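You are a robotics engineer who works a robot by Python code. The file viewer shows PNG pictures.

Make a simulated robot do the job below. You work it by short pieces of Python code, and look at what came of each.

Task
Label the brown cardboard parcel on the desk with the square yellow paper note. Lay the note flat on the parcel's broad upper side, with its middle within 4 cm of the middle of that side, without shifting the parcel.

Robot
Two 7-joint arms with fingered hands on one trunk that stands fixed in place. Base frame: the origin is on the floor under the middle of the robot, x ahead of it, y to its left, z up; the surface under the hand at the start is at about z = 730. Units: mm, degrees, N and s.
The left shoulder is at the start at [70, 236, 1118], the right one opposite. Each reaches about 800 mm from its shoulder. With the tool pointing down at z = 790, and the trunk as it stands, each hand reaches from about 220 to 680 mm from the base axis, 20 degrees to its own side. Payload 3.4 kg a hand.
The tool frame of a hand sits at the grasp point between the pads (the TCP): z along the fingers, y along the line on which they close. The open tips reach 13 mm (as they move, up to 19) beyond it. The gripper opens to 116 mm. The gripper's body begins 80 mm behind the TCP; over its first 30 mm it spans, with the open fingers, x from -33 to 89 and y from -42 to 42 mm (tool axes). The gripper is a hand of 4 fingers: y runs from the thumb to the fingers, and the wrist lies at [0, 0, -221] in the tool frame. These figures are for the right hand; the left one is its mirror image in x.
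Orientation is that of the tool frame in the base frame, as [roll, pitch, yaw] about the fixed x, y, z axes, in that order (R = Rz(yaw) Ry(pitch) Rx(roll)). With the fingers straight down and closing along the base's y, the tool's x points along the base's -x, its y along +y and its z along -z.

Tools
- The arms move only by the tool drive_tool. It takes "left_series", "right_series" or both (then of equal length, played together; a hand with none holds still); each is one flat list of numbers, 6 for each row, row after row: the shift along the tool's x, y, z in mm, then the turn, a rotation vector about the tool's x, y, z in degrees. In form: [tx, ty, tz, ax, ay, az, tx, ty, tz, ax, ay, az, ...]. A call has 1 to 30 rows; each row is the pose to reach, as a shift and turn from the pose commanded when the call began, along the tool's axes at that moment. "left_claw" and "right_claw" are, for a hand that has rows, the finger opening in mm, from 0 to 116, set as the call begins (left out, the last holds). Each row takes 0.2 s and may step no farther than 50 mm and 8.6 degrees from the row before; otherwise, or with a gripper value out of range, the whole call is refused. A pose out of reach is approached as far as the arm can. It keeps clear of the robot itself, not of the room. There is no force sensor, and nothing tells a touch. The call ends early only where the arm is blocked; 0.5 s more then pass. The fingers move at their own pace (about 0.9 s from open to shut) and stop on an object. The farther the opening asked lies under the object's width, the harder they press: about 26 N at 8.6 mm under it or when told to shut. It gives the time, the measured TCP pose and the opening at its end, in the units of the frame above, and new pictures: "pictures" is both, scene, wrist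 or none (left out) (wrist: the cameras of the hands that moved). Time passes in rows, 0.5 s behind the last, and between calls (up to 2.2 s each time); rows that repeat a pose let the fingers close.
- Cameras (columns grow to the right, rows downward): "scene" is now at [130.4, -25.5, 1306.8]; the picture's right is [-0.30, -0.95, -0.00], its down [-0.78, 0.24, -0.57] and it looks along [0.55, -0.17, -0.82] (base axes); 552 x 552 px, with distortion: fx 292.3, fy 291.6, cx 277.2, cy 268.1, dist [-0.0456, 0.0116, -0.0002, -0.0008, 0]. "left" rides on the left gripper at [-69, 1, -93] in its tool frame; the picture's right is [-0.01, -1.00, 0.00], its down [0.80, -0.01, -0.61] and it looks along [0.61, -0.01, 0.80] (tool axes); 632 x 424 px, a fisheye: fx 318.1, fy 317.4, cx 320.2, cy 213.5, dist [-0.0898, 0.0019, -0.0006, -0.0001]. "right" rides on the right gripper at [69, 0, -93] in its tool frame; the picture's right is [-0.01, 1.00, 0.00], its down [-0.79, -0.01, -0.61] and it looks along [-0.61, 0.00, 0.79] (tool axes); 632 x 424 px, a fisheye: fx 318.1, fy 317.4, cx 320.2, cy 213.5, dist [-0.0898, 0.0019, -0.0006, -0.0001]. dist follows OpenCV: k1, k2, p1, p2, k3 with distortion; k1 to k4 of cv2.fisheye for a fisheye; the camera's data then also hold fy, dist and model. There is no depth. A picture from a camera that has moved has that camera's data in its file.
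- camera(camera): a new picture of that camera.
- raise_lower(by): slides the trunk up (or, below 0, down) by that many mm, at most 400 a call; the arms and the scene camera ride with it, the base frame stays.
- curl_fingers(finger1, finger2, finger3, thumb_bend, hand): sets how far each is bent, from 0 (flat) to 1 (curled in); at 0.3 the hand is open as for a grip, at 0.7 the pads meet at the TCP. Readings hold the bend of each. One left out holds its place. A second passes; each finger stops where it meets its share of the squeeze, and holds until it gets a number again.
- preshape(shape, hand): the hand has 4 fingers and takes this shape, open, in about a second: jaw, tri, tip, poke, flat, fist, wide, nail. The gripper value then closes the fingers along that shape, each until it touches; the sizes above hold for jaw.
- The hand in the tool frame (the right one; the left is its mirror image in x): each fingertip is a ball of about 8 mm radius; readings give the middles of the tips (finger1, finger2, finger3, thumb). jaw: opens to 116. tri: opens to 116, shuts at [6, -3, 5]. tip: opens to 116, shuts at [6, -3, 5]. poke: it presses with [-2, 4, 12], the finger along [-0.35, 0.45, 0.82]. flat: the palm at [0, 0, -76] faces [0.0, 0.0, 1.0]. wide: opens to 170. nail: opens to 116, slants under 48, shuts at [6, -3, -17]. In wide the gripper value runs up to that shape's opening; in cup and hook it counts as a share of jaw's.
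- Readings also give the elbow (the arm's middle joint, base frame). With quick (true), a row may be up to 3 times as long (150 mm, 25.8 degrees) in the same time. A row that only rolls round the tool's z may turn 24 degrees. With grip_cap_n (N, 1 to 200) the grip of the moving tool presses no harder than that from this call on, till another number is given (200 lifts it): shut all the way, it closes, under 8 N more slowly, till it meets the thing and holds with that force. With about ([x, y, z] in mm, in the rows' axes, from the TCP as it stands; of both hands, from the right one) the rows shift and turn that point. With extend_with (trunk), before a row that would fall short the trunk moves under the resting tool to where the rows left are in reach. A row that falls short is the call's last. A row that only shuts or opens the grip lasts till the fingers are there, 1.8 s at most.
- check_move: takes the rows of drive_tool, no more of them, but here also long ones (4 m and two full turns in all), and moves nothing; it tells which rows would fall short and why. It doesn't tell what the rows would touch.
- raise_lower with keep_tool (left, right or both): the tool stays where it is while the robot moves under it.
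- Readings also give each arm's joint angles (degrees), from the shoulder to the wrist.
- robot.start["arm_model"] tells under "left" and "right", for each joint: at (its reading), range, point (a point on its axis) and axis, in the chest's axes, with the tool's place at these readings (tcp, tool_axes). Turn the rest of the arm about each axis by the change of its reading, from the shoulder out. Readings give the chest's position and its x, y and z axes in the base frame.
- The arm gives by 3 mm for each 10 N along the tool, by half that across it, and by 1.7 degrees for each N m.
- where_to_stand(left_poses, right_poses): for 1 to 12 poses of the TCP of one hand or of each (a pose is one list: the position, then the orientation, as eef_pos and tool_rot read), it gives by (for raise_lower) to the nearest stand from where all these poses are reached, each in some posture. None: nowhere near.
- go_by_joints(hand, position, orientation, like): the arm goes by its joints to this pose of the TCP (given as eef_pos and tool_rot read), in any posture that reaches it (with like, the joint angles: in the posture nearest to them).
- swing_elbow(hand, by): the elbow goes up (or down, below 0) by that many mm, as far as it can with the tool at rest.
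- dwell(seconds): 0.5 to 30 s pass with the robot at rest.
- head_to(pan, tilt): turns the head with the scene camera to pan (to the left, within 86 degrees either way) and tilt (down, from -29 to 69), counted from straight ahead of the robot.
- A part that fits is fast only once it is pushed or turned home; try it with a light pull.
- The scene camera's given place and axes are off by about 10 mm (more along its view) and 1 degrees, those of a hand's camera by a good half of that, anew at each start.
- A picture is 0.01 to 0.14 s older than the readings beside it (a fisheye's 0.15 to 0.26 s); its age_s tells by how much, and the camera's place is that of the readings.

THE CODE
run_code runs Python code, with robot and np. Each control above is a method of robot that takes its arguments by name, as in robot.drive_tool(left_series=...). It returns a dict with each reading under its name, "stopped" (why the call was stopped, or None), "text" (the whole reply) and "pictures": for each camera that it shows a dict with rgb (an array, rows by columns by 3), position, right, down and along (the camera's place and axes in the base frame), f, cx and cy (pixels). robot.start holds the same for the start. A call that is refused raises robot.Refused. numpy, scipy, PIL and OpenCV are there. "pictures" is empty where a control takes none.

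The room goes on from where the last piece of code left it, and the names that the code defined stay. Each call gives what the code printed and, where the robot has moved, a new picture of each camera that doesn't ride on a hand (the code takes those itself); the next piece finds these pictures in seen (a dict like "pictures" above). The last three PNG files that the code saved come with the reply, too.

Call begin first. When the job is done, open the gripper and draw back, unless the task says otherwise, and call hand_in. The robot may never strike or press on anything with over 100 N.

Request:
begin()

```text
The code runs in /workdir/runs/start0.
clock: 0.0
left_eef_pos: [411.0, 7.6, 930.0]
left_tool_rot: [179.8, -0.1, -180.0]
left_width: 116.0
left_shape: jaw
left_bend: [0.3, 0.3, 0.3, 0.3]
left_fingertips: [[-18.9, 65.5, 5.1], [19.1, 65.9, 4.9], [19.0, -66.1, 4.6], [-19.2, -65.4, 5.2]]
left_joint angles: [76.2, 17.1, -69.9, 101.8, -100.3, 107.9, -9.3]
left_elbow: [335.6, 293.8, 1065.2]
right_eef_pos: [353.0, -269.1, 1017.1]
right_tool_rot: [179.9, -0.1, -180.0]
right_width: 116.0
right_shape: jaw
right_bend: [0.3, 0.3, 0.3, 0.3]
right_fingertips: [[18.3, 66.2, 4.1], [-18.4, 66.0, 4.6], [-18.7, -66.7, 5.0], [18.5, -65.6, 5.3]]
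right_joint angles: [74.4, 69.6, -47.6, 127.4, 103.1, -115.1, -31.3]
right_elbow: [185.4, -484.0, 1109.4]
trunk travel left (down, up): [-625.0, 315.0]
chest position: [3.0, -1.9, 1118.0]
chest axes: [[1.0, -0.0002, -0.0025], [0.0002, 1.0, 0.0011], [0.0025, -0.0011, 1.0]]
head pan, tilt: [-17.3, 55.0]
at 0 s; pictures: scene
```

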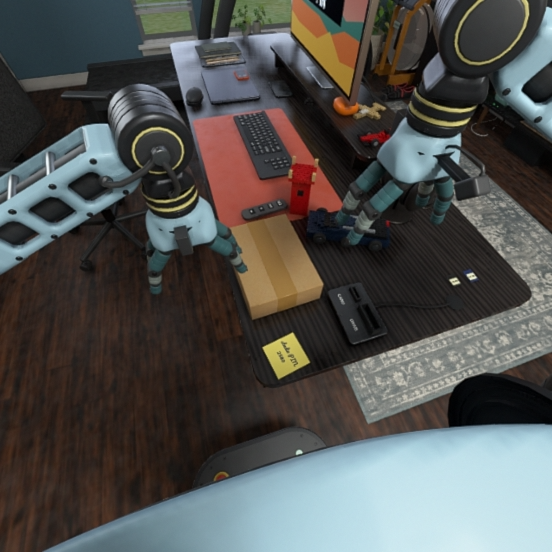

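```python
from PIL import Image
import cv2, json
print({k:v for k,v in robot.start.items() if k not in('pictures','text')})
def save(p,name,scale=2,crop=None):
    im=Image.fromarray(p['rgb'] if isinstance(p,dict) else p)
    if crop: im=im.crop(crop)
    im=im.resize((int(im.width*scale),int(im.height*scale)),Image.BICUBIC); im.save(name)
P={}
for c in ['scene','left','right']:
    r=robot.camera(camera=c); P[c]=r['pictures'][c]
    print({k:v for k,v in P[c].items() if k!='rgb'})
save(P['scene'],'s.png',4,(200,180,420,400)); save(P['left'],'l.png');save(P['right'],'r.png')
```

```text
{'stopped': None, 'clock': 0.0, 'left_eef_pos': [411.0, 7.6, 930.0], 'left_tool_rot': [179.8, -0.1, -180.0], 'left_width': 116.0, 'left_shape': 'jaw', 'left_bend': [0.3, 0.3, 0.3, 0.3], 'left_fingertips': [[-18.9, 65.5, 5.1], [19.1, 65.9, 4.9], [19.0, -66.1, 4.6], [-19.2, -65.4, 5.2]], 'left_joint angles': [76.2, 17.1, -69.9, 101.8, -100.3, 107.9, -9.3], 'left_elbow': [335.6, 293.8, 1065.2], 'right_eef_pos': [353.0, -269.1, 1017.1], 'right_tool_rot': [179.9, -0.1, -180.0], 'right_width': 116.0, 'right_shape': 'jaw', 'right_bend': [0.3, 0.3, 0.3, 0.3], 'right_fingertips': [[18.3, 66.2, 4.1], [-18.4, 66.0, 4.6], [-18.7, -66.7, 5.0], [18.5, -65.6, 5.3]], 'right_joint angles': [74.4, 69.6, -47.6, 127.4, 103.1, -115.1, -31.3], 'right_elbow': [185.4, -484.0, 1109.4], 'trunk travel left (down, up)': [-625.0, 315.0], 'chest position': [3.0, -1.9, 1118.0], 'chest axes': [[1.0, -0.0002, -0.0025], [0.0002, 1.0, 0.0011], [0.0025, -0.0011, 1.0]], 'head pan, tilt': [-17.3, 55.0], 'arm_model': {'left': {'at': [76.18, 17.09, -69.94, 101.75, -100.33, 107.94, -9.3], 'range': [[-66.0, 170.0], [-23.0, 147.0], [-147.0, 147.0], [2.0, 144.0], [-164.0, 164.0], [-115.0, 115.0], [-172.0, 172.0]], 'point': [[67.2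, 170.4, 0.1], [67.2, 237.3, 0.0], [143.4, 261.4, -18.6], [331.2, 291.9, -54.1], [374.1, 203.7, -28.9], [405.7, 10.0, 35.0], [405.9, 10.0, -20.0]], 'axis': [[0.0, -1.0, 0.0011], [0.2363, 0.001, 0.9717], [-0.9288, -0.2937, 0.2262], [-0.124, -0.3289, -0.9362], [-0.1528, 0.9385, -0.3095], [0.9868, 0.162, 0.0039], [-0.0041, 0.0009, 1.0]], 'slides': [False, False, False, False, False, False, False], 'tcp': [406.6, 9.8, -186.4], 'tool_axes': [[-1.0, -0.0004, -0.0041], [-0.0004, 1.0, -0.0009], [0.0041, -0.0009, -1.0]]}, 'right': {'at': [74.38, 69.56, -47.6, 127.44, 103.09, -115.13, -31.29], 'range': [[-66.0, 170.0], [-23.0, 147.0], [-147.0, 147.0], [2.0, 144.0], [-164.0, 164.0], [-115.0, 115.0], [-172.0, 172.0]], 'point': [[67.2, -168.0, 0.4], [67.2, -234.9, 0.5], [94.8, -311.8, -7.0], [183.5, -483.8, -11.4], [251.3, -425.4, 35.9], [347.9, -265.5, 123.7], [348.1, -265.6, 68.7]], 'axis': [[0.0, -1.0, 0.0011], [-0.2669, -0.001, -0.9637], [0.3365, -0.9372, -0.0922], [-0.4119, -0.2345, 0.8806], [0.4678, 0.7748, 0.4252], [0.855, -0.5187, 0.0045], [0.0041, -0.0019, -1.0]], 'slides': [False, False, False, False, False, False, False], 'tcp': [348.8, -265.9, -97.7], 'tool_axes': [[-1.0, -0.0008, -0.0041], [-0.0008, 1.0, -0.0019], [0.0041, -0.0019, -1.0]]}}}
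{'position': array([ 130.4,  -25.5, 1306.8]), 'right': array([-2.983e-01, -9.545e-01, -3.000e-04]), 'down': array([-0.7831,  0.2449, -0.5717]), 'along': array([ 0.5457, -0.1703, -0.8205]), 'f': 292.3, 'cx': 277.2, 'cy': 268.1, 'fy': 291.6, 'dist': array([-0.0456,  0.0116, -0.0002, -0.0008,  0.    ]), 'model': 'radial', 'age_s': 0.047}
{'position': array([ 479.2,    9.7, 1022.4]), 'right': array([ 0.0089, -1.    , -0.0021]), 'down': array([-0.7939, -0.0084,  0.608 ]), 'along': array([-0.608 , -0.0037, -0.7939]), 'f': 318.1, 'cx': 320.2, 'cy': 213.5, 'fy': 317.4, 'dist': array([-0.0898,  0.0019, -0.0006, -0.0001]), 'model': 'fisheye', 'age_s': 0.207}
{'position': array([ 284. , -266.8, 1111.6]), 'right': array([7.5e-03, 1.0e+00, 4.0e-04]), 'down': array([ 0.7952, -0.0061,  0.6063]), 'along': array([ 0.6063, -0.0042, -0.7953]), 'f': 318.1, 'cx': 320.2, 'cy': 213.5, 'fy': 317.4, 'dist': array([-0.0898,  0.0019, -0.0006, -0.0001]), 'model': 'fisheye', 'age_s': 0.217}
at 0 s; pictures: s.png, l.png, r.png
```

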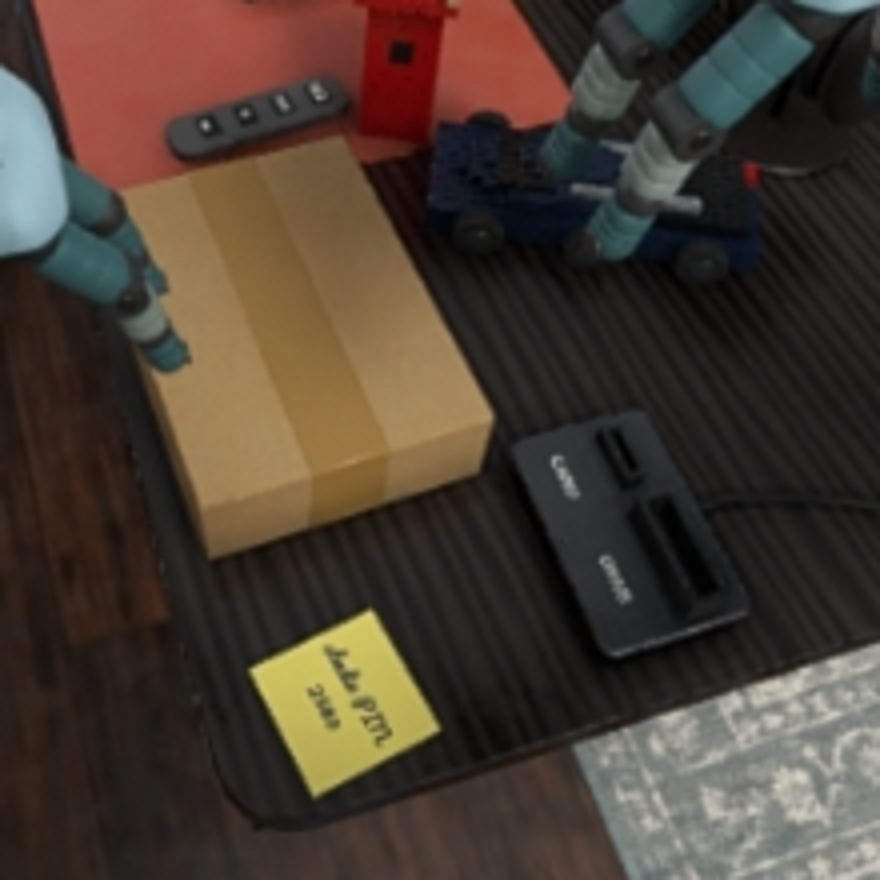

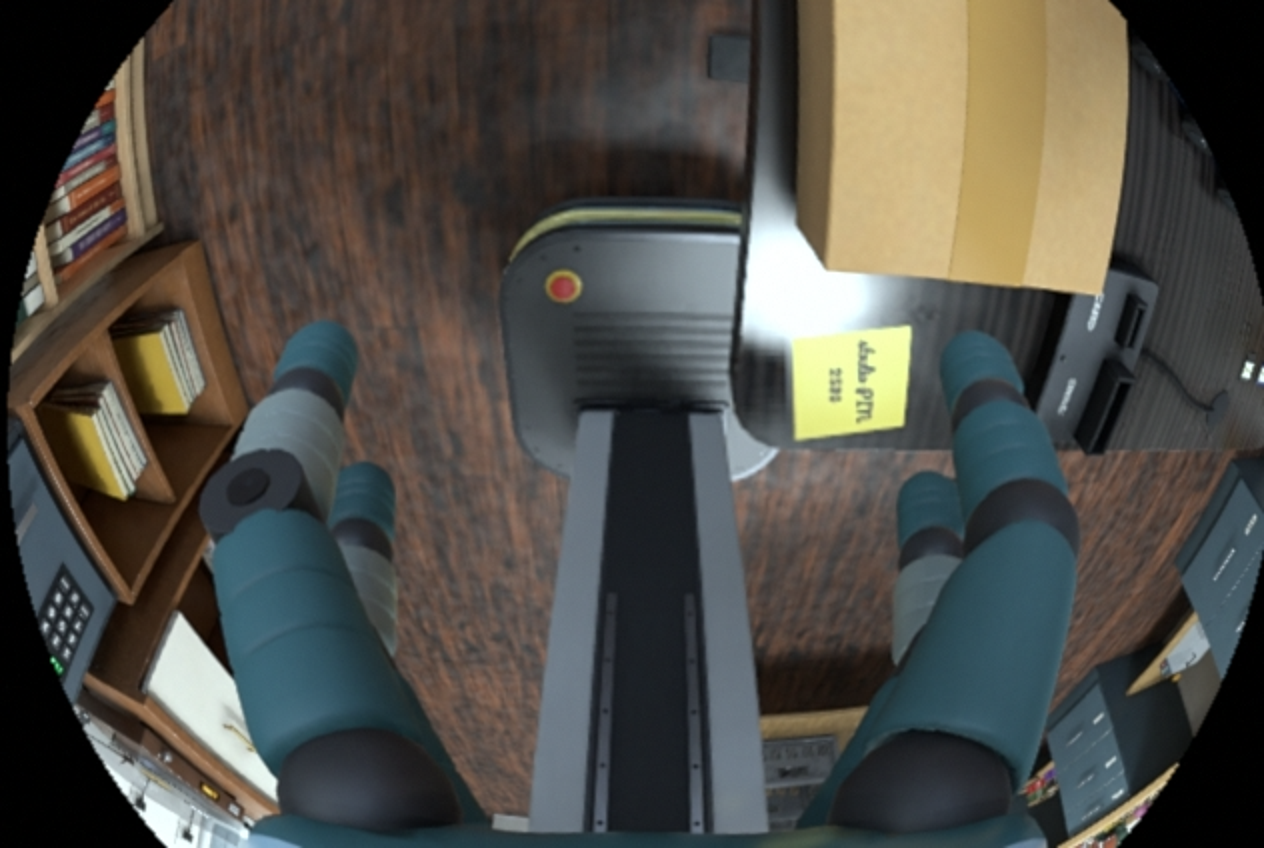

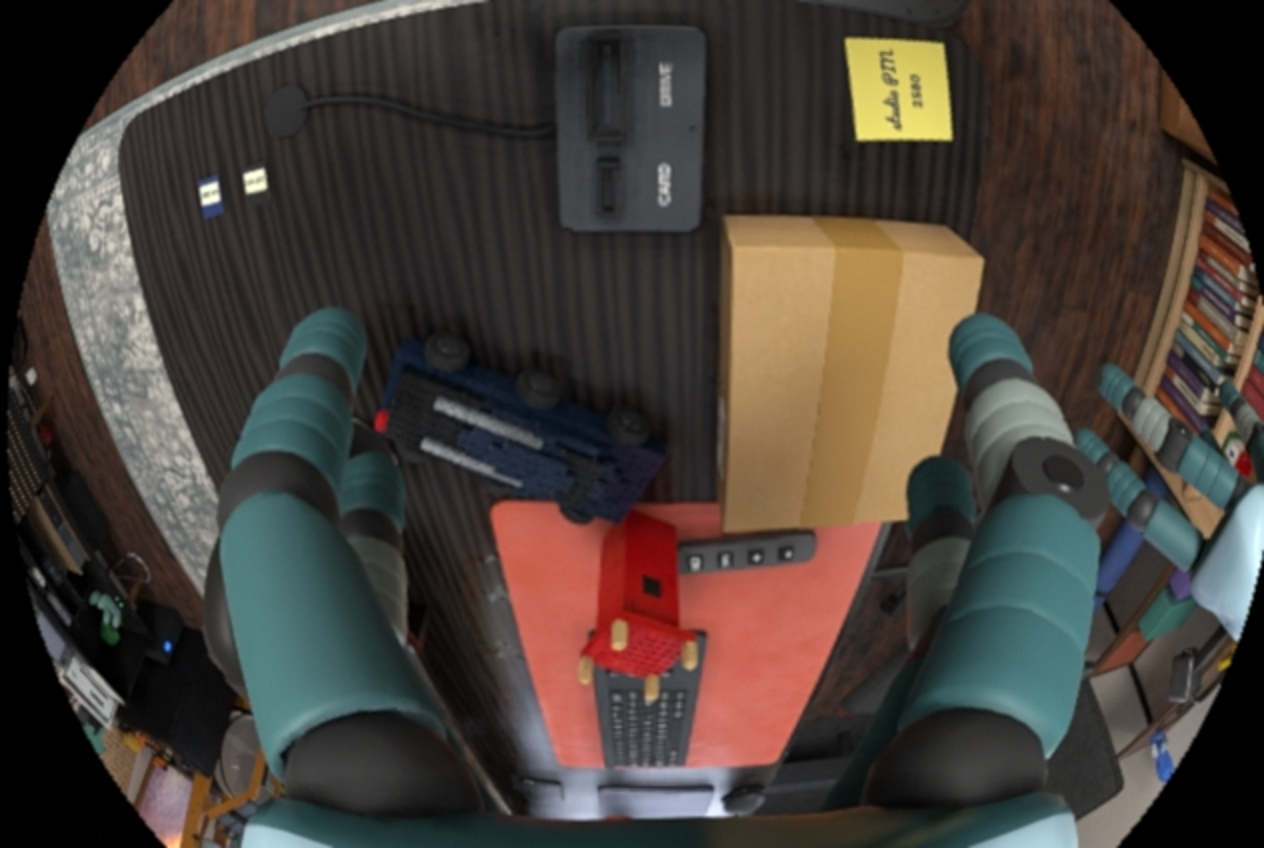

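```python
from scipy.spatial.transform import Rotation as Rot
np.set_printoptions(precision=1,suppress=True,linewidth=160)
def Kof(p): return np.array([[p['f'],0,p['cx']],[0,p['fy'],p['cy']],[0,0,1.]])
def Rc(p): return np.array([p['right'],p['down'],p['along']]).T
def ray(p,uv):
    pts=np.array(uv,float).reshape(-1,1,2)
    if p['model']=='fisheye': n=cv2.fisheye.undistortPoints(pts,Kof(p),np.array(p['dist'],float))
    else: n=cv2.undistortPoints(pts,Kof(p),np.array(p['dist'],float))
    n=n.reshape(-1,2); d=np.c_[n,np.ones(len(n))]@Rc(p).T
    d/=np.linalg.norm(d,axis=1)[:,None]
    return d if np.ndim(uv)>1 else d[0]
def onz(p,uv,z):
    d=ray(p,uv); o=np.array(p['position']); t=(z-o[2])/d[...,2]
    return o+d*t[...,None] if d.ndim>1 else o+d*t
def proj(p,X):
    X=np.array(X,float).reshape(-1,3); c=(X-p['position'])@Rc(p)
    if p['model']=='fisheye':
        r=np.hypot(c[:,0],c[:,1]); th=np.arctan2(r,c[:,2]); k=p['dist']
        td=th*(1+k[0]*th**2+k[1]*th**4+k[2]*th**6+k[3]*th**8)
        return np.c_[p['f']*td*c[:,0]/r+p['cx'],p['fy']*td*c[:,1]/r+p['cy']]
    u,_=cv2.projectPoints(c.reshape(-1,1,3),np.zeros(3),np.zeros(3),Kof(p),np.array(p['dist'],float)); return u.reshape(-1,2)
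def tri(obs):
    A=np.zeros((3,3));b=np.zeros(3)
    for p,uv in obs:
        d=ray(p,uv);M=np.eye(3)-np.outer(d,d);A+=M;b+=M@p['position']
    X=np.linalg.solve(A,b)
    return X,[float(round(np.linalg.norm(np.cross(X-p['position'],ray(p,uv))),1)) for p,uv in obs]
def yellow(p):
    h=cv2.cvtColor(p['rgb'],cv2.COLOR_RGB2HSV)
    return ((h[...,0]>=25)&(h[...,0]<=40)&(h[...,1]>80)&(h[...,2]>110)).astype(np.uint8)
S=lambda u,v:(200+(u+.5)/4-.5,180+(v+.5)/4-.5)
H=lambda u,v:((u+.5)/2-.5,(v+.5)/2-.5)
note={'farleft':[S(249,669),H(792,339),H(953,140)],'farright':[S(372,608),H(911,325),H(857,140)],'nearright':[S(442,730),H(905,426),H(845,37)],'nearleft':[S(314,798),H(795,440),H(944,42)]}
for k,v in note.items():
    print(k,tri(list(zip([P['scene'],P['left'],P['right']],v))),tri(list(zip([P['left'],P['right']],v[1:]))))
    print('   ',[onz(P[c],u,730) for c,u in zip(['scene','left','right'],v)])
box={'nl':[S(203,505),H(829,268),H(983,258)],'nr':[S(494,416),H(1102,294),H(733,249)]}
for k,v in box.items():
    print(k,tri(list(zip([P['scene'],P['left'],P['right']],v))),tri(list(zip([P['left'],P['right']],v[1:]))))
print(tri([(P['scene'],S(342,137)),(P['right'],H(724,531))]))
print(tri([(P['scene'],S(211,558)),(P['right'],H(946,226))]))
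print(tri([(P['scene'],S(481,472)),(P['right'],H(724,215))]))
print('edge left', onz(P['left'],[H(755,10),H(748,150),H(738,280),H(731,370),H(745,425),H(785,447),H(900,449),H(1000,450)],730))
print('edge scene', onz(P['scene'],[S(133,450),S(170,600),S(215,760),S(260,828),S(400,797),S(570,742),S(870,645)],730))
```

```text
farleft (array([331.1, -64.1, 747.6]), [7.8, 5.2, 6.7]) (array([331.3, -68.9, 750.7]), [4.0, 4.0])
    [array([336.8, -57.3, 730. ]), array([316.3, -72.5, 730. ]), array([337.1, -60.8, 730. ])]
farright (array([ 342.8, -131.3,  746.7]), [6.6, 4.5, 6.6]) (array([ 342.2, -135.2,  748.2]), [4.3, 4.3])
    [array([ 349.4, -127.6,  730. ]), array([ 329.3, -142.2,  730. ]), array([ 348.6, -131.5,  730. ])]
nearright (array([ 275.3, -143.4,  746.3]), [6.8, 4.4, 5.8]) (array([ 276. , -147.1,  749.4]), [3.4, 3.4])
    [array([ 278.3, -139.7,  730. ]), array([ 258.2, -156.4,  730. ]), array([ 278.2, -143.2,  730. ])]
nearleft (array([263.6, -75.7, 745.2]), [7.2, 4.9, 5.6]) (array([264.9, -80.1, 749. ]), [3.2, 3.2])
    [array([266.1, -69.7, 730. ]), array([246.7, -84.6, 730. ]), array([266.3, -73. , 730. ])]
nl (array([394.2, -60.7, 803.3]), [6.8, 4.5, 6.0]) (array([392.8, -65. , 803.6]), [3.7, 3.7])
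nr (array([ 399.9, -213.5,  803.1]), [6.0, 4.4, 6.6]) (array([ 398.5, -217.4,  803.1]), [4.4, 4.4])
(array([ 638.6, -205.2,  777.3]), [1.0, 1.0])
(array([403.3, -54.8, 726.3]), [0.6, 0.6])
(array([ 409.3, -214.4,  725.2]), [0.8, 0.8])
edge left [[ 492.2  -40.7  730. ]
 [ 419.5  -40.2  730. ]
 [ 349.9  -39.9  730. ]
 [ 295.5  -40.6  730. ]
 [ 257.7  -52.4  730. ]
 [ 241.3  -79.2  730. ]
 [ 239.6 -158.   730. ]
 [ 238.1 -241.9  730. ]]
edge scene [[ 480.3  -29.   730. ]
 [ 385.2  -27.8  730. ]
 [ 297.6  -29.1  730. ]
 [ 260.5  -41.2  730. ]
 [ 254.2 -109.   730. ]
 [ 253.7 -197.5  730. ]
 [ 251.5 -367.1  730. ]]
at 0 s; pictures: none, as the robot has not moved
```

```python
last=robot.start
def Rof(rpy): return Rot.from_euler('xyz',rpy,degrees=True).as_matrix()
def rpy(R): return Rot.from_matrix(R).as_euler('xyz',degrees=True)
def pose(h,r=None):
    r=r or last
    return np.array(r[h+'_eef_pos'],float),Rof(r[h+'_tool_rot'])
def Rb(ax,a): return Rot.from_euler(ax,a,degrees=True).as_matrix()
DOWN=Rof([180,0,180])
CMD={h:pose(h) for h in('left','right')}
def rows_to(h,p,R,step=35,astep=7,n=None):
    p0,R0=CMD[h]; t=R0.T@(np.array(p,float)-p0); a=Rot.from_matrix(R0.T@R).as_rotvec(degrees=True)
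    n=n or int(max(1,np.ceil(np.linalg.norm(t)/step),np.ceil(np.linalg.norm(a)/astep)))
    return [list(np.r_[t,a]*(i+1)/n) for i in range(n)]
def flat(rows): return [float(x) for r in rows for x in r]
def show(h,r=None):
    r=r or last
    print(h,'pos',r[h+'_eef_pos'],'rot',r[h+'_tool_rot'],'w',r[h+'_width'],'cmd',CMD[h][0],'J',r[h+'_joint angles'],'stopped',r['stopped'])
def move(h,p,R=None,claw=None,step=35,astep=7,hold=1,quiet=False,n=None,**kw):
    global last
    if R is None: R=CMD[h][1]
    rows=rows_to(h,p,R,step,astep,n); rows+= [rows[-1]]*hold
    a={h+'_series':flat(rows)}
    if claw is not None: a[h+'_claw']=claw
    last=robot.drive_tool(**a,**kw)
    CMD[h]=(np.array(p,float),R)
    if last['stopped']:
        print('STOPPED',last['text']); CMD[h]=pose(h)
    if not quiet: show(h)
    return last
def check(h,p,R):
    return robot.check_move(**{h+'_series':flat(rows_to(h,p,R))})['text']
def snap(c):
    global last
    r=robot.camera(camera=c); p=r['pictures'][c]
    if c!='scene':
        p['tp'],p['tR']=pose(c,r if c+'_eef_pos' in r else last)
    return p
for h in('left','right'): P[h]['tp'],P[h]['tR']=pose(h)
VL=[P['left']]
move('left',[370,-50,870],DOWN,hold=2); VL.append(snap('left'))
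print(last['text'])
save(VL[-1],'l.png')
```

```text
left pos [368.6, -49.2, 870.4] rot [-180.0, 0.1, -180.0] w 116.0 cmd [370. -50. 870.] J [77.0, 9.6, -82.5, 101.4, -102.0, 97.5, 0.2] stopped None
clock: 2.1
left_eef_pos: [368.6, -49.2, 870.4]
left_tool_rot: [-180.0, 0.1, -180.0]
left_width: 116.0
left_shape: jaw
left_bend: [0.3, 0.3, 0.3, 0.3]
left_fingertips: [[-18.9, 65.5, 5.1], [19.1, 65.9, 4.9], [19.0, -66.1, 4.6], [-19.2, -65.4, 5.2]]
left_joint angles: [77.0, 9.6, -82.5, 101.4, -102.0, 97.5, 0.2]
left_elbow: [338.0, 254.3, 1059.5]
right_eef_pos: [352.9, -268.9, 1017.1]
right_tool_rot: [179.8, -0.1, -180.0]
right_width: 116.0
right_shape: jaw
right_bend: [0.3, 0.3, 0.3, 0.3]
right_fingertips: [[18.3, 66.2, 4.1], [-18.4, 66.0, 4.6], [-18.7, -66.7, 5.0], [18.5, -65.6, 5.3]]
right_joint angles: [74.6, 69.3, -47.5, 127.2, 103.3, -115.4, -31.1]
right_elbow: [189.9, -486.0, 1101.1]
left joints allow a turn about the tool's z of: [170.0, -180.0]
trunk travel left (down, up): [-625.0, 315.0]
chest position: [2.8, -1.7, 1117.4]
chest axes: [[1.0, 0.0, -0.0025], [0.0, 1.0, 0.0013], [0.0025, -0.0013, 1.0]]
head pan, tilt: [-17.3, 55.0]
at 2 s; pictures: scene, l.png
```

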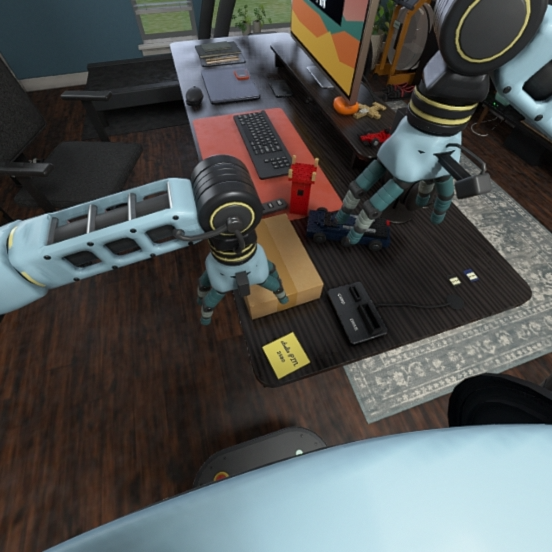

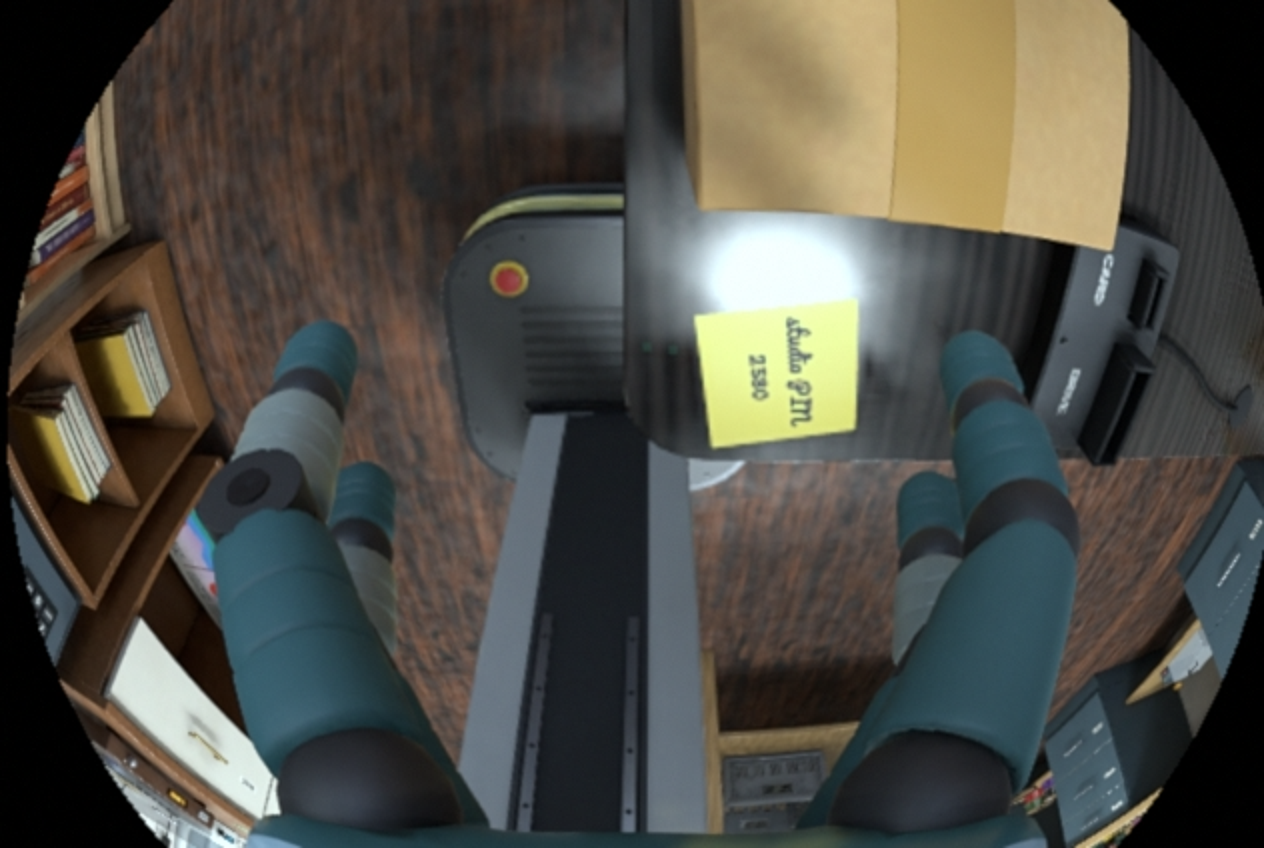

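```python
poses=[([300,-70,820],DOWN),([310,-60,830],Rb('z',45)@DOWN),([320,-60,850],Rb('z',-35)@DOWN),([300,0,830],Rb('x',-25)@DOWN),([290,20,800],Rb('x',-55)@DOWN)]
for p,R in poses:
    t=check('left',p,R); print(t)
    move('left',p,R,hold=3); VL.append(snap('left'))
im=np.vstack([np.hstack([v['rgb'] for v in VL[1:4]]),np.hstack([v['rgb'] for v in VL[4:7]])]); save(im,'l.png',1)
save(VL[-1],'l2.png')
```

```text
every row is in reach
left fingertips at the last pose, as now bent (base frame): [[318.0, -3.0, 815.0], [280.0, -3.0, 815.0], [281.0, -135.0, 815.0], [319.0, -135.0, 816.0]]
left pos [300.0, -67.8, 820.1] rot [-180.0, 0.1, -179.9] w 116.0 cmd [300. -70. 820.] J [71.5, 6.0, -89.8, 108.3, -108.4, 94.0, 11.7] stopped None
every row is in reach
left fingertips at the last pose, as now bent (base frame): [[276.0, 1.0, 825.0], [249.0, -26.0, 825.0], [343.0, -119.0, 826.0], [370.0, -92.0, 825.0]]
left pos [309.1, -59.2, 828.7] rot [-179.7, 0.2, -135.0] w 116.0 cmd [310. -60. 830.] J [68.5, 7.8, -85.3, 109.1, -110.2, 98.2, 54.0] stopped None
every row is in reach
left fingertips at the last pose, as now bent (base frame): [[373.0, -16.0, 845.0], [342.0, 6.0, 845.0], [266.0, -102.0, 845.0], [297.0, -124.0, 845.0]]
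left pos [320.3, -60.0, 850.6] rot [180.0, 0.1, 144.8] w 116.0 cmd [320. -60. 850.] J [77.6, 8.1, -88.3, 108.1, -101.9, 93.7, -25.7] stopped None
every row is in reach
left fingertips at the last pose, as now bent (base frame): [[319.0, 58.0, 797.0], [281.0, 58.0, 797.0], [281.0, -61.0, 854.0], [319.0, -61.0, 854.0]]
left pos [299.8, 1.8, 831.3] rot [-155.0, 0.0, -179.7] w 116.0 cmd [300.   0. 830.] J [61.5, 42.1, -82.8, 133.8, -113.4, 70.5, -0.6] stopped None
every row is in reach
left fingertips at the last pose, as now bent (base frame): [[309.0, 54.0, 743.0], [271.0, 54.0, 743.0], [270.0, -21.0, 851.0], [308.0, -21.0, 851.0]]
left pos [289.3, 20.9, 798.3] rot [-124.7, 0.2, 179.7] w 116.0 cmd [290.  20. 800.] J [43.3, 64.4, -84.2, 131.4, -94.0, 27.6, -44.1] stopped None
at 13 s; pictures: scene, l.png, l2.png
```

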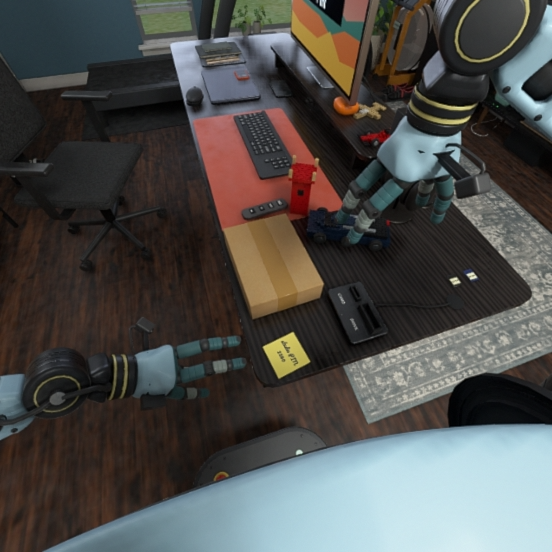

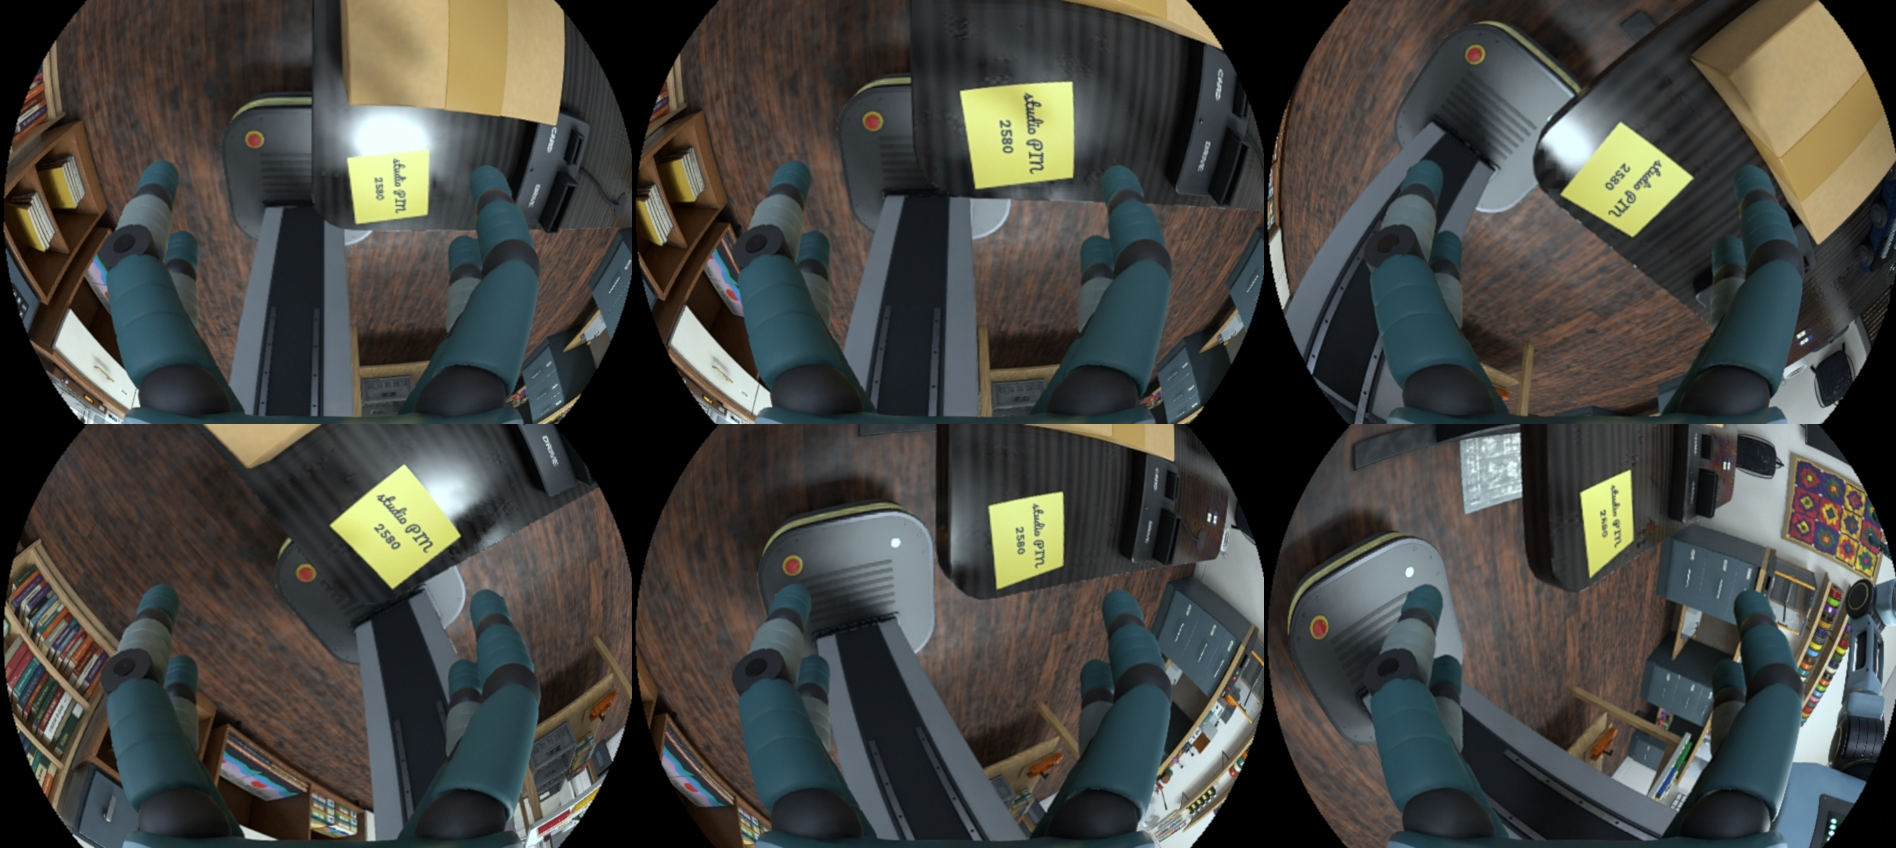

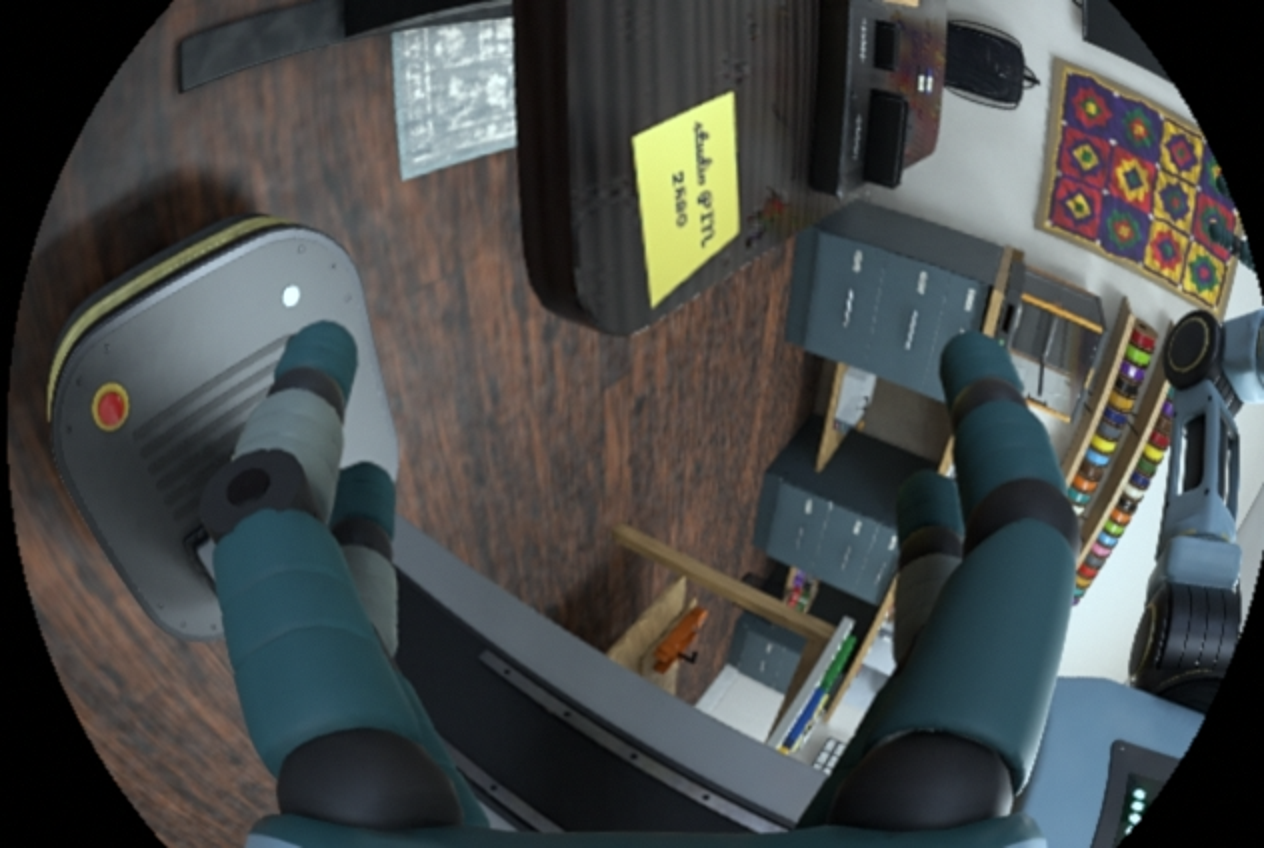

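```python
from scipy.optimize import least_squares
def note_corners(p,near=None):
    rgb=p['rgb'].astype(float); m=yellow(p)
    m=cv2.morphologyEx(m,cv2.MORPH_CLOSE,np.ones((3,3),np.uint8))
    n,lab,st,cen=cv2.connectedComponentsWithStats(m)
    c0=proj(p,near if near is not None else [305,-103,730])[0]
    ks=[k for k in range(1,n) if st[k,4]>300]; k=min(ks,key=lambda k:np.linalg.norm(cen[k]-c0))
    cs,_=cv2.findContours((lab==k).astype(np.uint8),cv2.RETR_EXTERNAL,cv2.CHAIN_APPROX_NONE); c=max(cs,key=len)
    hull=cv2.convexHull(c)
    for e in np.arange(1,15,.5):
        q=cv2.approxPolyDP(hull,e,True)
        if len(q)==4: break
    q=q.reshape(4,2).astype(float)
    from scipy.ndimage import map_coordinates
    Y=(rgb[...,0]+rgb[...,1])/2-rgb[...,2]
    G=rgb[...,1]
    ns=[]
    for i in range(4):
        a,b=q[i],q[(i+1)%4]; d=(b-a)/np.linalg.norm(b-a); nn=np.array([-d[1],d[0]])
        if nn@(a-q.mean(0))<0: nn=-nn
        pts=[]
        for t in np.linspace(.1,.9,25):
            s=np.linspace(-4,4,41); L=a+(b-a)*t+s[:,None]*nn
            v=map_coordinates(Y,[L[:,1],L[:,0]],order=1); 
            g=map_coordinates(G,[L[:,1],L[:,0]],order=1)
            if g[:4].mean()-g[-4:].mean()>70: v=g
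            th=(v[:4].mean()+v[-4:].mean())/2
            j=np.where((v[:-1]>=th)&(v[1:]<th))[0]
            if len(j): j=j[-1]; f=(v[j]-th)/(v[j]-v[j+1]); pts.append(L[j]+(L[j+1]-L[j])*f)
        r=ray(p,np.array(pts)); ns.append(np.linalg.svd(r)[2][-1])
    out=[]
    for i in range(4):
        d=np.cross(ns[i-1],ns[i]); d*=np.sign(d@p['along']); out.append(proj(p,p['position']+100*d/np.linalg.norm(d))[0])
    return np.array(out)
X0=np.array([[331,-64,730],[343,-134,730],[273,-145,730],[262,-76,730.]])
def order(p,q,X0):
    W=onz(p,q,X0[0,2]); W=W-W.mean(0)+X0.mean(0)
    return np.array([q[np.argmin(np.linalg.norm(W-x,axis=1))] for x in X0])
def corr(p,x):
    q=dict(p); R=Rc(p); R2=R@Rot.from_rotvec(x[3:6],degrees=True).as_matrix()
    q['position']=p['position']+R@x[:3]; q['right'],q['down'],q['along']=R2.T; return q
QL=[order(p,note_corners(p),X0) for p in VL]
def res(x):
    X=x[6:].reshape(4,3)
    return np.r_[np.concatenate([(proj(corr(p,x),X)-q).ravel() for p,q in zip(VL,QL)])/0.5,x[:3]/5,x[3:6]/0.6]
s=least_squares(res,np.r_[np.zeros(6),X0.ravel()]); xL=s.x[:6]; XN=s.x[6:].reshape(4,3)
print(np.round(xL,2).tolist()); print(XN); print(s.fun[:-6].reshape(-1,8)*.5)
print([np.linalg.norm(XN[i]-XN[i-1]) for i in range(4)])
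print(np.sqrt(np.diag(np.linalg.inv(s.jac.T@s.jac))))
```

```text
[-1.79, -3.45, -2.48, 1.17, -0.03, -0.44]
[[ 329.   -68.6  730.7]
 [ 340.9 -135.4  734.2]
 [ 273.5 -149.1  731.6]
 [ 260.9  -80.7  730.8]]
[[-0.1  1.4 -0.  -5.8 -0.2  0.6  0.5  1. ]
 [ 0.2  1.5 -0.9 -2.1 -0.4  1.4  0.   1.6]
 [-0.7  0.7 -1.7  1.5 -0.8  0.2 -0.8  0.5]
 [ 0.5 -0.7  0.3  1.   1.3  0.3  0.8 -0.4]
 [ 1.2 -0.5  0.9  0.3  0.4 -0.9  0.4 -0.4]
 [-0.5 -0.6  0.7  1.9 -0.7  0.1 -0.5 -0.3]
 [-0.4 -1.7  1.7  0.5 -0.5 -0.6 -0.7 -1.1]]
[np.float64(69.17246426054834), np.float64(67.89990645993083), np.float64(68.77885973371939), np.float64(69.55141888140497)]
[0.7 0.7 1.  0.1 0.1 0.3 0.3 0.3 0.4 0.4 0.5 0.6 0.4 0.7 0.7 0.4 0.4 0.5]
at 13 s; pictures: none, as the robot has not moved
```

```python
def fit(sets,X0):
    # sets: list of (views,Q)
    nv=sum(len(v) for v,_ in sets); k=len(sets)
    def res(x):
        X=x[6*k:6*k+12].reshape(4,3); e=x[6*k+12:].reshape(nv,6); out=[];j=0
        for i,(V,Q) in enumerate(sets):
            for p,q in zip(V,Q):
                out.append((proj(corr(p,x[6*i:6*i+6]+e[j]),X)-q).ravel()/0.3); j+=1
        for i in range(k): out+= [x[6*i:6*i+3]/5,x[6*i+3:6*i+6]/0.7]
        out+=[e[:,:3].ravel()/0.4,e[:,3:].ravel()/0.12,(X[:,2]-X[:,2].mean())/0.2]
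        return np.concatenate(out)
    s=least_squares(res,np.r_[np.zeros(6*k),X0.ravel(),np.zeros(6*nv)],loss='cauchy',f_scale=2)
    print(s.fun[:8*nv].reshape(-1,8)*.3)
    return [s.x[6*i:6*i+6] for i in range(k)],s.x[6*k:6*k+12].reshape(4,3)
(xL,),XN=fit([(VL,QL)],X0); print(np.round(xL,2).tolist(),XN,[np.linalg.norm(XN[i]-XN[i-1]) for i in range(4)])
move('left',[300,110,800],Rb('x',-55)@DOWN)
VR=[P['right']]
poses=[([300,-180,900],DOWN),([270,-110,850],DOWN),([280,-120,840],Rb('z',40)@DOWN),([280,-110,850],Rb('z',-35)@DOWN),([300,-150,830],Rb('x',25)@DOWN)]
for p,R in poses:
    t=check('right',p,R); print(t.split('\n')[0])
    if not t.startswith('every'): continue
    move('right',p,R,hold=3); VR.append(snap('right'))
im=np.vstack([np.hstack([v['rgb'] for v in VR[-6:-3]]),np.hstack([v['rgb'] for v in VR[-3:]])]) if len(VR)>=6 else np.hstack([v['rgb'] for v in VR]); save(im,'r.png',1)
```

```text
[[-0.3  0.2  0.3 -8.3 -0.2 -0.2  0.2 -0. ]
 [ 0.2 -0.1 -0.2 -5.3 -0.2  0.1  0.1  0.1]
 [ 0.   0.2 -0.3 -0.1  0.   0.1  0.1 -0.1]
 [-0.1 -0.1 -0.2  0.1  0.2 -0.   0.1 -0.1]
 [ 0.1  0.1  0.1 -0.8  0.2 -0.  -0.3  0.2]
 [-0.1 -0.3  0.1  0.4 -0.2  0.   0.  -0. ]
 [ 0.2 -0.1 -0.  -0.1 -0.1 -0.1 -0.   0.2]]
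[-0.37, -6.01, -6.28, 0.32, -0.34, -0.78] [[ 329.5  -68.5  731. ]
 [ 342.1 -137.3  731.1]
 [ 272.8 -150.5  731.1]
 [ 260.1  -81.   731. ]] [np.float64(70.47467401241794), np.float64(69.96239881904648), np.float64(70.49741274570927), np.float64(70.639112769395)]
left pos [298.0, 112.7, 800.1] rot [-124.7, 0.3, 179.8] w 116.0 cmd [300. 110. 800.] J [37.9, 80.4, -77.2, 128.8, -60.3, 32.6, -80.5] stopped None
every row is in reach
right pos [300.6, -178.9, 901.0] rot [179.9, -0.1, -179.9] w 116.0 cmd [ 300. -180.  900.] J [65.3, 62.0, -64.5, 143.6, 86.0, -101.1, -11.4] stopped None
every row is in reach
right pos [270.7, -108.3, 850.2] rot [179.9, -0.1, -180.0] w 116.0 cmd [ 270. -110.  850.] J [60.6, 44.6, -75.8, 142.5, 71.7, -101.8, 3.4] stopped None
every row is in reach
right pos [280.3, -118.3, 840.9] rot [180.0, -0.2, -139.9] w 116.0 cmd [ 280. -120.  840.] J [63.0, 48.0, -79.1, 141.6, 71.4, -98.0, -39.5] stopped None
every row is in reach
right pos [279.6, -108.8, 851.8] rot [-179.8, 0.0, 144.8] w 116.0 cmd [ 280. -110.  850.] J [59.7, 44.5, -74.4, 141.0, 71.4, -102.3, 36.7] stopped None
right hand would fall short: row 3, 4, 5 (row 3: joint 4 at its end (1 is at the shoulder); short by 7.0 mm and 6.0 degrees; another posture of the arm reaches the last pose; with extend_with the robot looks for a place from which the rows are in reach)
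at 23 s; pictures: scene
```

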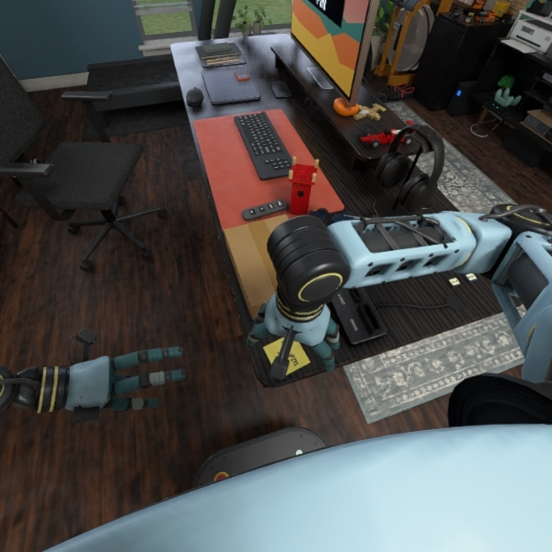

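```python
im=np.vstack([np.hstack([v['rgb'] for v in VR[1:3]]),np.hstack([v['rgb'] for v in VR[3:5]])]); save(im,'r.png',1.3)
VR2=[];QR=[]
for p in VR:
    try:
        q=note_corners(p)
        if q[:,1].min()>3: QR.append(order(p,q,XN)); VR2.append(p)
    except Exception as e: print(e)
print(len(VR2))
(xL,xR),XN=fit([(VL,QL),(VR2,QR)],XN); print(np.round(xL,2).tolist(),np.round(xR,2).tolist(),XN,[np.linalg.norm(XN[i]-XN[i-1]) for i in range(4)])
```

```text
5
[[-0.4  0.1  0.6 -8.5 -0.2 -0.2  0.2  0. ]
 [ 0.1 -0.1  0.  -5.5 -0.3  0.1  0.1  0.1]
 [-0.   0.3 -0.1 -0.1 -0.2  0.1  0.1 -0.1]
 [-0.2 -0.1 -0.   0.2  0.1 -0.   0.1 -0.1]
 [ 0.   0.2  0.3 -1.2  0.  -0.1 -0.2  0.1]
 [-0.1 -0.3  0.2  0.3 -0.2  0.1  0.1 -0. ]
 [ 0.1 -0.2 -0.2 -0.1 -0.1  0.1  0.1  0.1]
 [-0.2 -0.   0.2 -0.1  0.1  0.  -0.   0.1]
 [-0.1 -0.   0.1  0.1 -0.   0.   0.  -0.1]
 [-0.   0.   0.1 -0.1 -0.2  0.1  0.2 -0.1]
 [-0.  -0.   0.1  0.1 -0.2 -0.1  0.  -0. ]
 [-0.1  0.2  0.1 -0.2 -0.1  0.   0.1 -0. ]]
[-0.02, -4.77, -7.25, 0.41, -0.51, -0.46] [-4.25, -2.67, -3.87, 0.23, 0.12, -0.81] [[ 328.9  -68.6  731.3]
 [ 341.2 -138.2  731.2]
 [ 271.5 -150.6  731.4]
 [ 259.2  -80.9  731.2]] [np.float64(70.8198444459005), np.float64(70.66630113933202), np.float64(70.84007912833411), np.float64(70.83717452300034)]
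at 23 s; pictures: r.png
```

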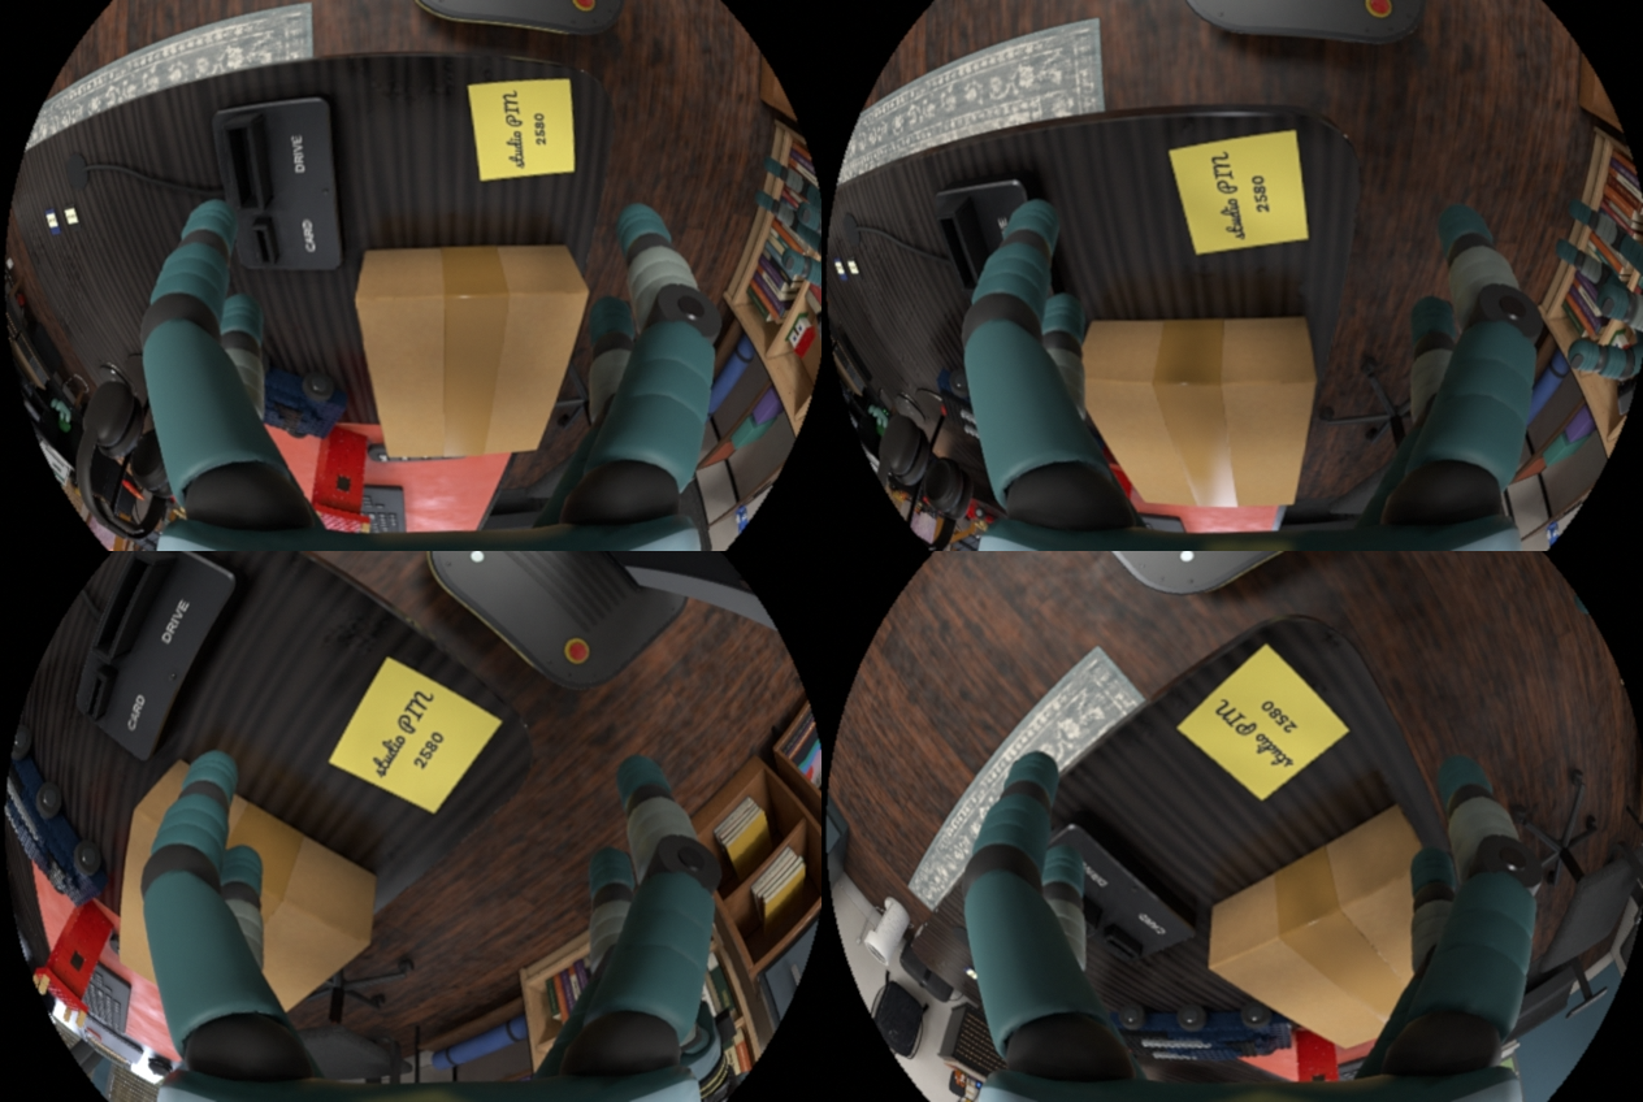

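```python
cL=lambda p:corr(p,xL); cR=lambda p:corr(p,xR)
def ortho(p,z,xr=(220,420),yr=(-200,30),s=4,grid=20):
    xs=np.arange(xr[1],xr[0],-1/s); ys=np.arange(yr[1],yr[0],-1/s)
    Xg,Yg=np.meshgrid(xs,ys,indexing='ij'); uv=proj(p,np.c_[Xg.ravel(),Yg.ravel(),np.full(Xg.size,z)]).reshape(*Xg.shape,2).astype(np.float32)
    im=cv2.remap(p['rgb'],uv[...,0],uv[...,1],cv2.INTER_CUBIC); im=(255*(im/255.)**0.7).astype(np.uint8)
    for x in range(int(np.ceil(xr[0]/grid))*grid,xr[1],grid):
        r=int((xr[1]-x)*s); im[min(r,len(im)-1),::6]=(0,255,255); cv2.putText(im,str(x),(2,r-2),0,.4,(0,255,255))
    for y in range(int(np.ceil(yr[0]/grid))*grid,yr[1],grid):
        c=int((yr[1]-y)*s); im[::6,min(c,im.shape[1]-1)]=(0,255,255); cv2.putText(im,str(y),(c+2,12),0,.4,(0,255,255))
    return im
save(np.hstack([ortho(cL(VL[2]),731),ortho(cR(VR[2]),731)]),'o.png',1)
T=lambda u,v,i,j:((u+.5)/1.3-.5-632*j,(v+.5)/1.3-.5-424*i)
Bnl=tri([(cL(VL[0]),H(829,268)),(cL(VL[1]),H(699,210)),(cR(VR[0]),H(983,258)),(cR(VR[1]),T(587,292,0,0)),(cR(VR[2]),T(1315,380,0,1))])
Bnr=tri([(cL(VL[0]),H(1102,294)),(cL(VL[1]),H(1113,249)),(cR(VR[0]),H(733,249)),(cR(VR[1]),T(356,297,0,0))])
print(Bnl,Bnr)
zb=(Bnl[0][2]+Bnr[0][2])/2
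print(onz(cR(VR[0]),H(724,531),zb),onz(cR(VR[1]),[T(389,456,0,0),T(536,451,0,0)],zb),onz(cR(VR[2]),T(1295,504,0,1),zb))
save(np.hstack([ortho(cR(VR[0]),zb,(370,680),(-260,-20),3),ortho(cR(VR[1]),zb,(370,680),(-260,-20),3)]),'o2.png',1)
```

```text
(array([393.2, -64.2, 790.2]), [0.9, 1.0, 1.4, 0.5, 0.4]) (array([ 401. , -222.9,  790.1]), [0.8, 1.5, 0.5, 1.9])
[ 619.3 -209.9  790.1] [[ 619.9 -210.5  790.1]
 [ 619.4  -50.6  790.1]] [617.9 -50.3 790.1]
at 23 s; pictures: o.png, o2.png
```

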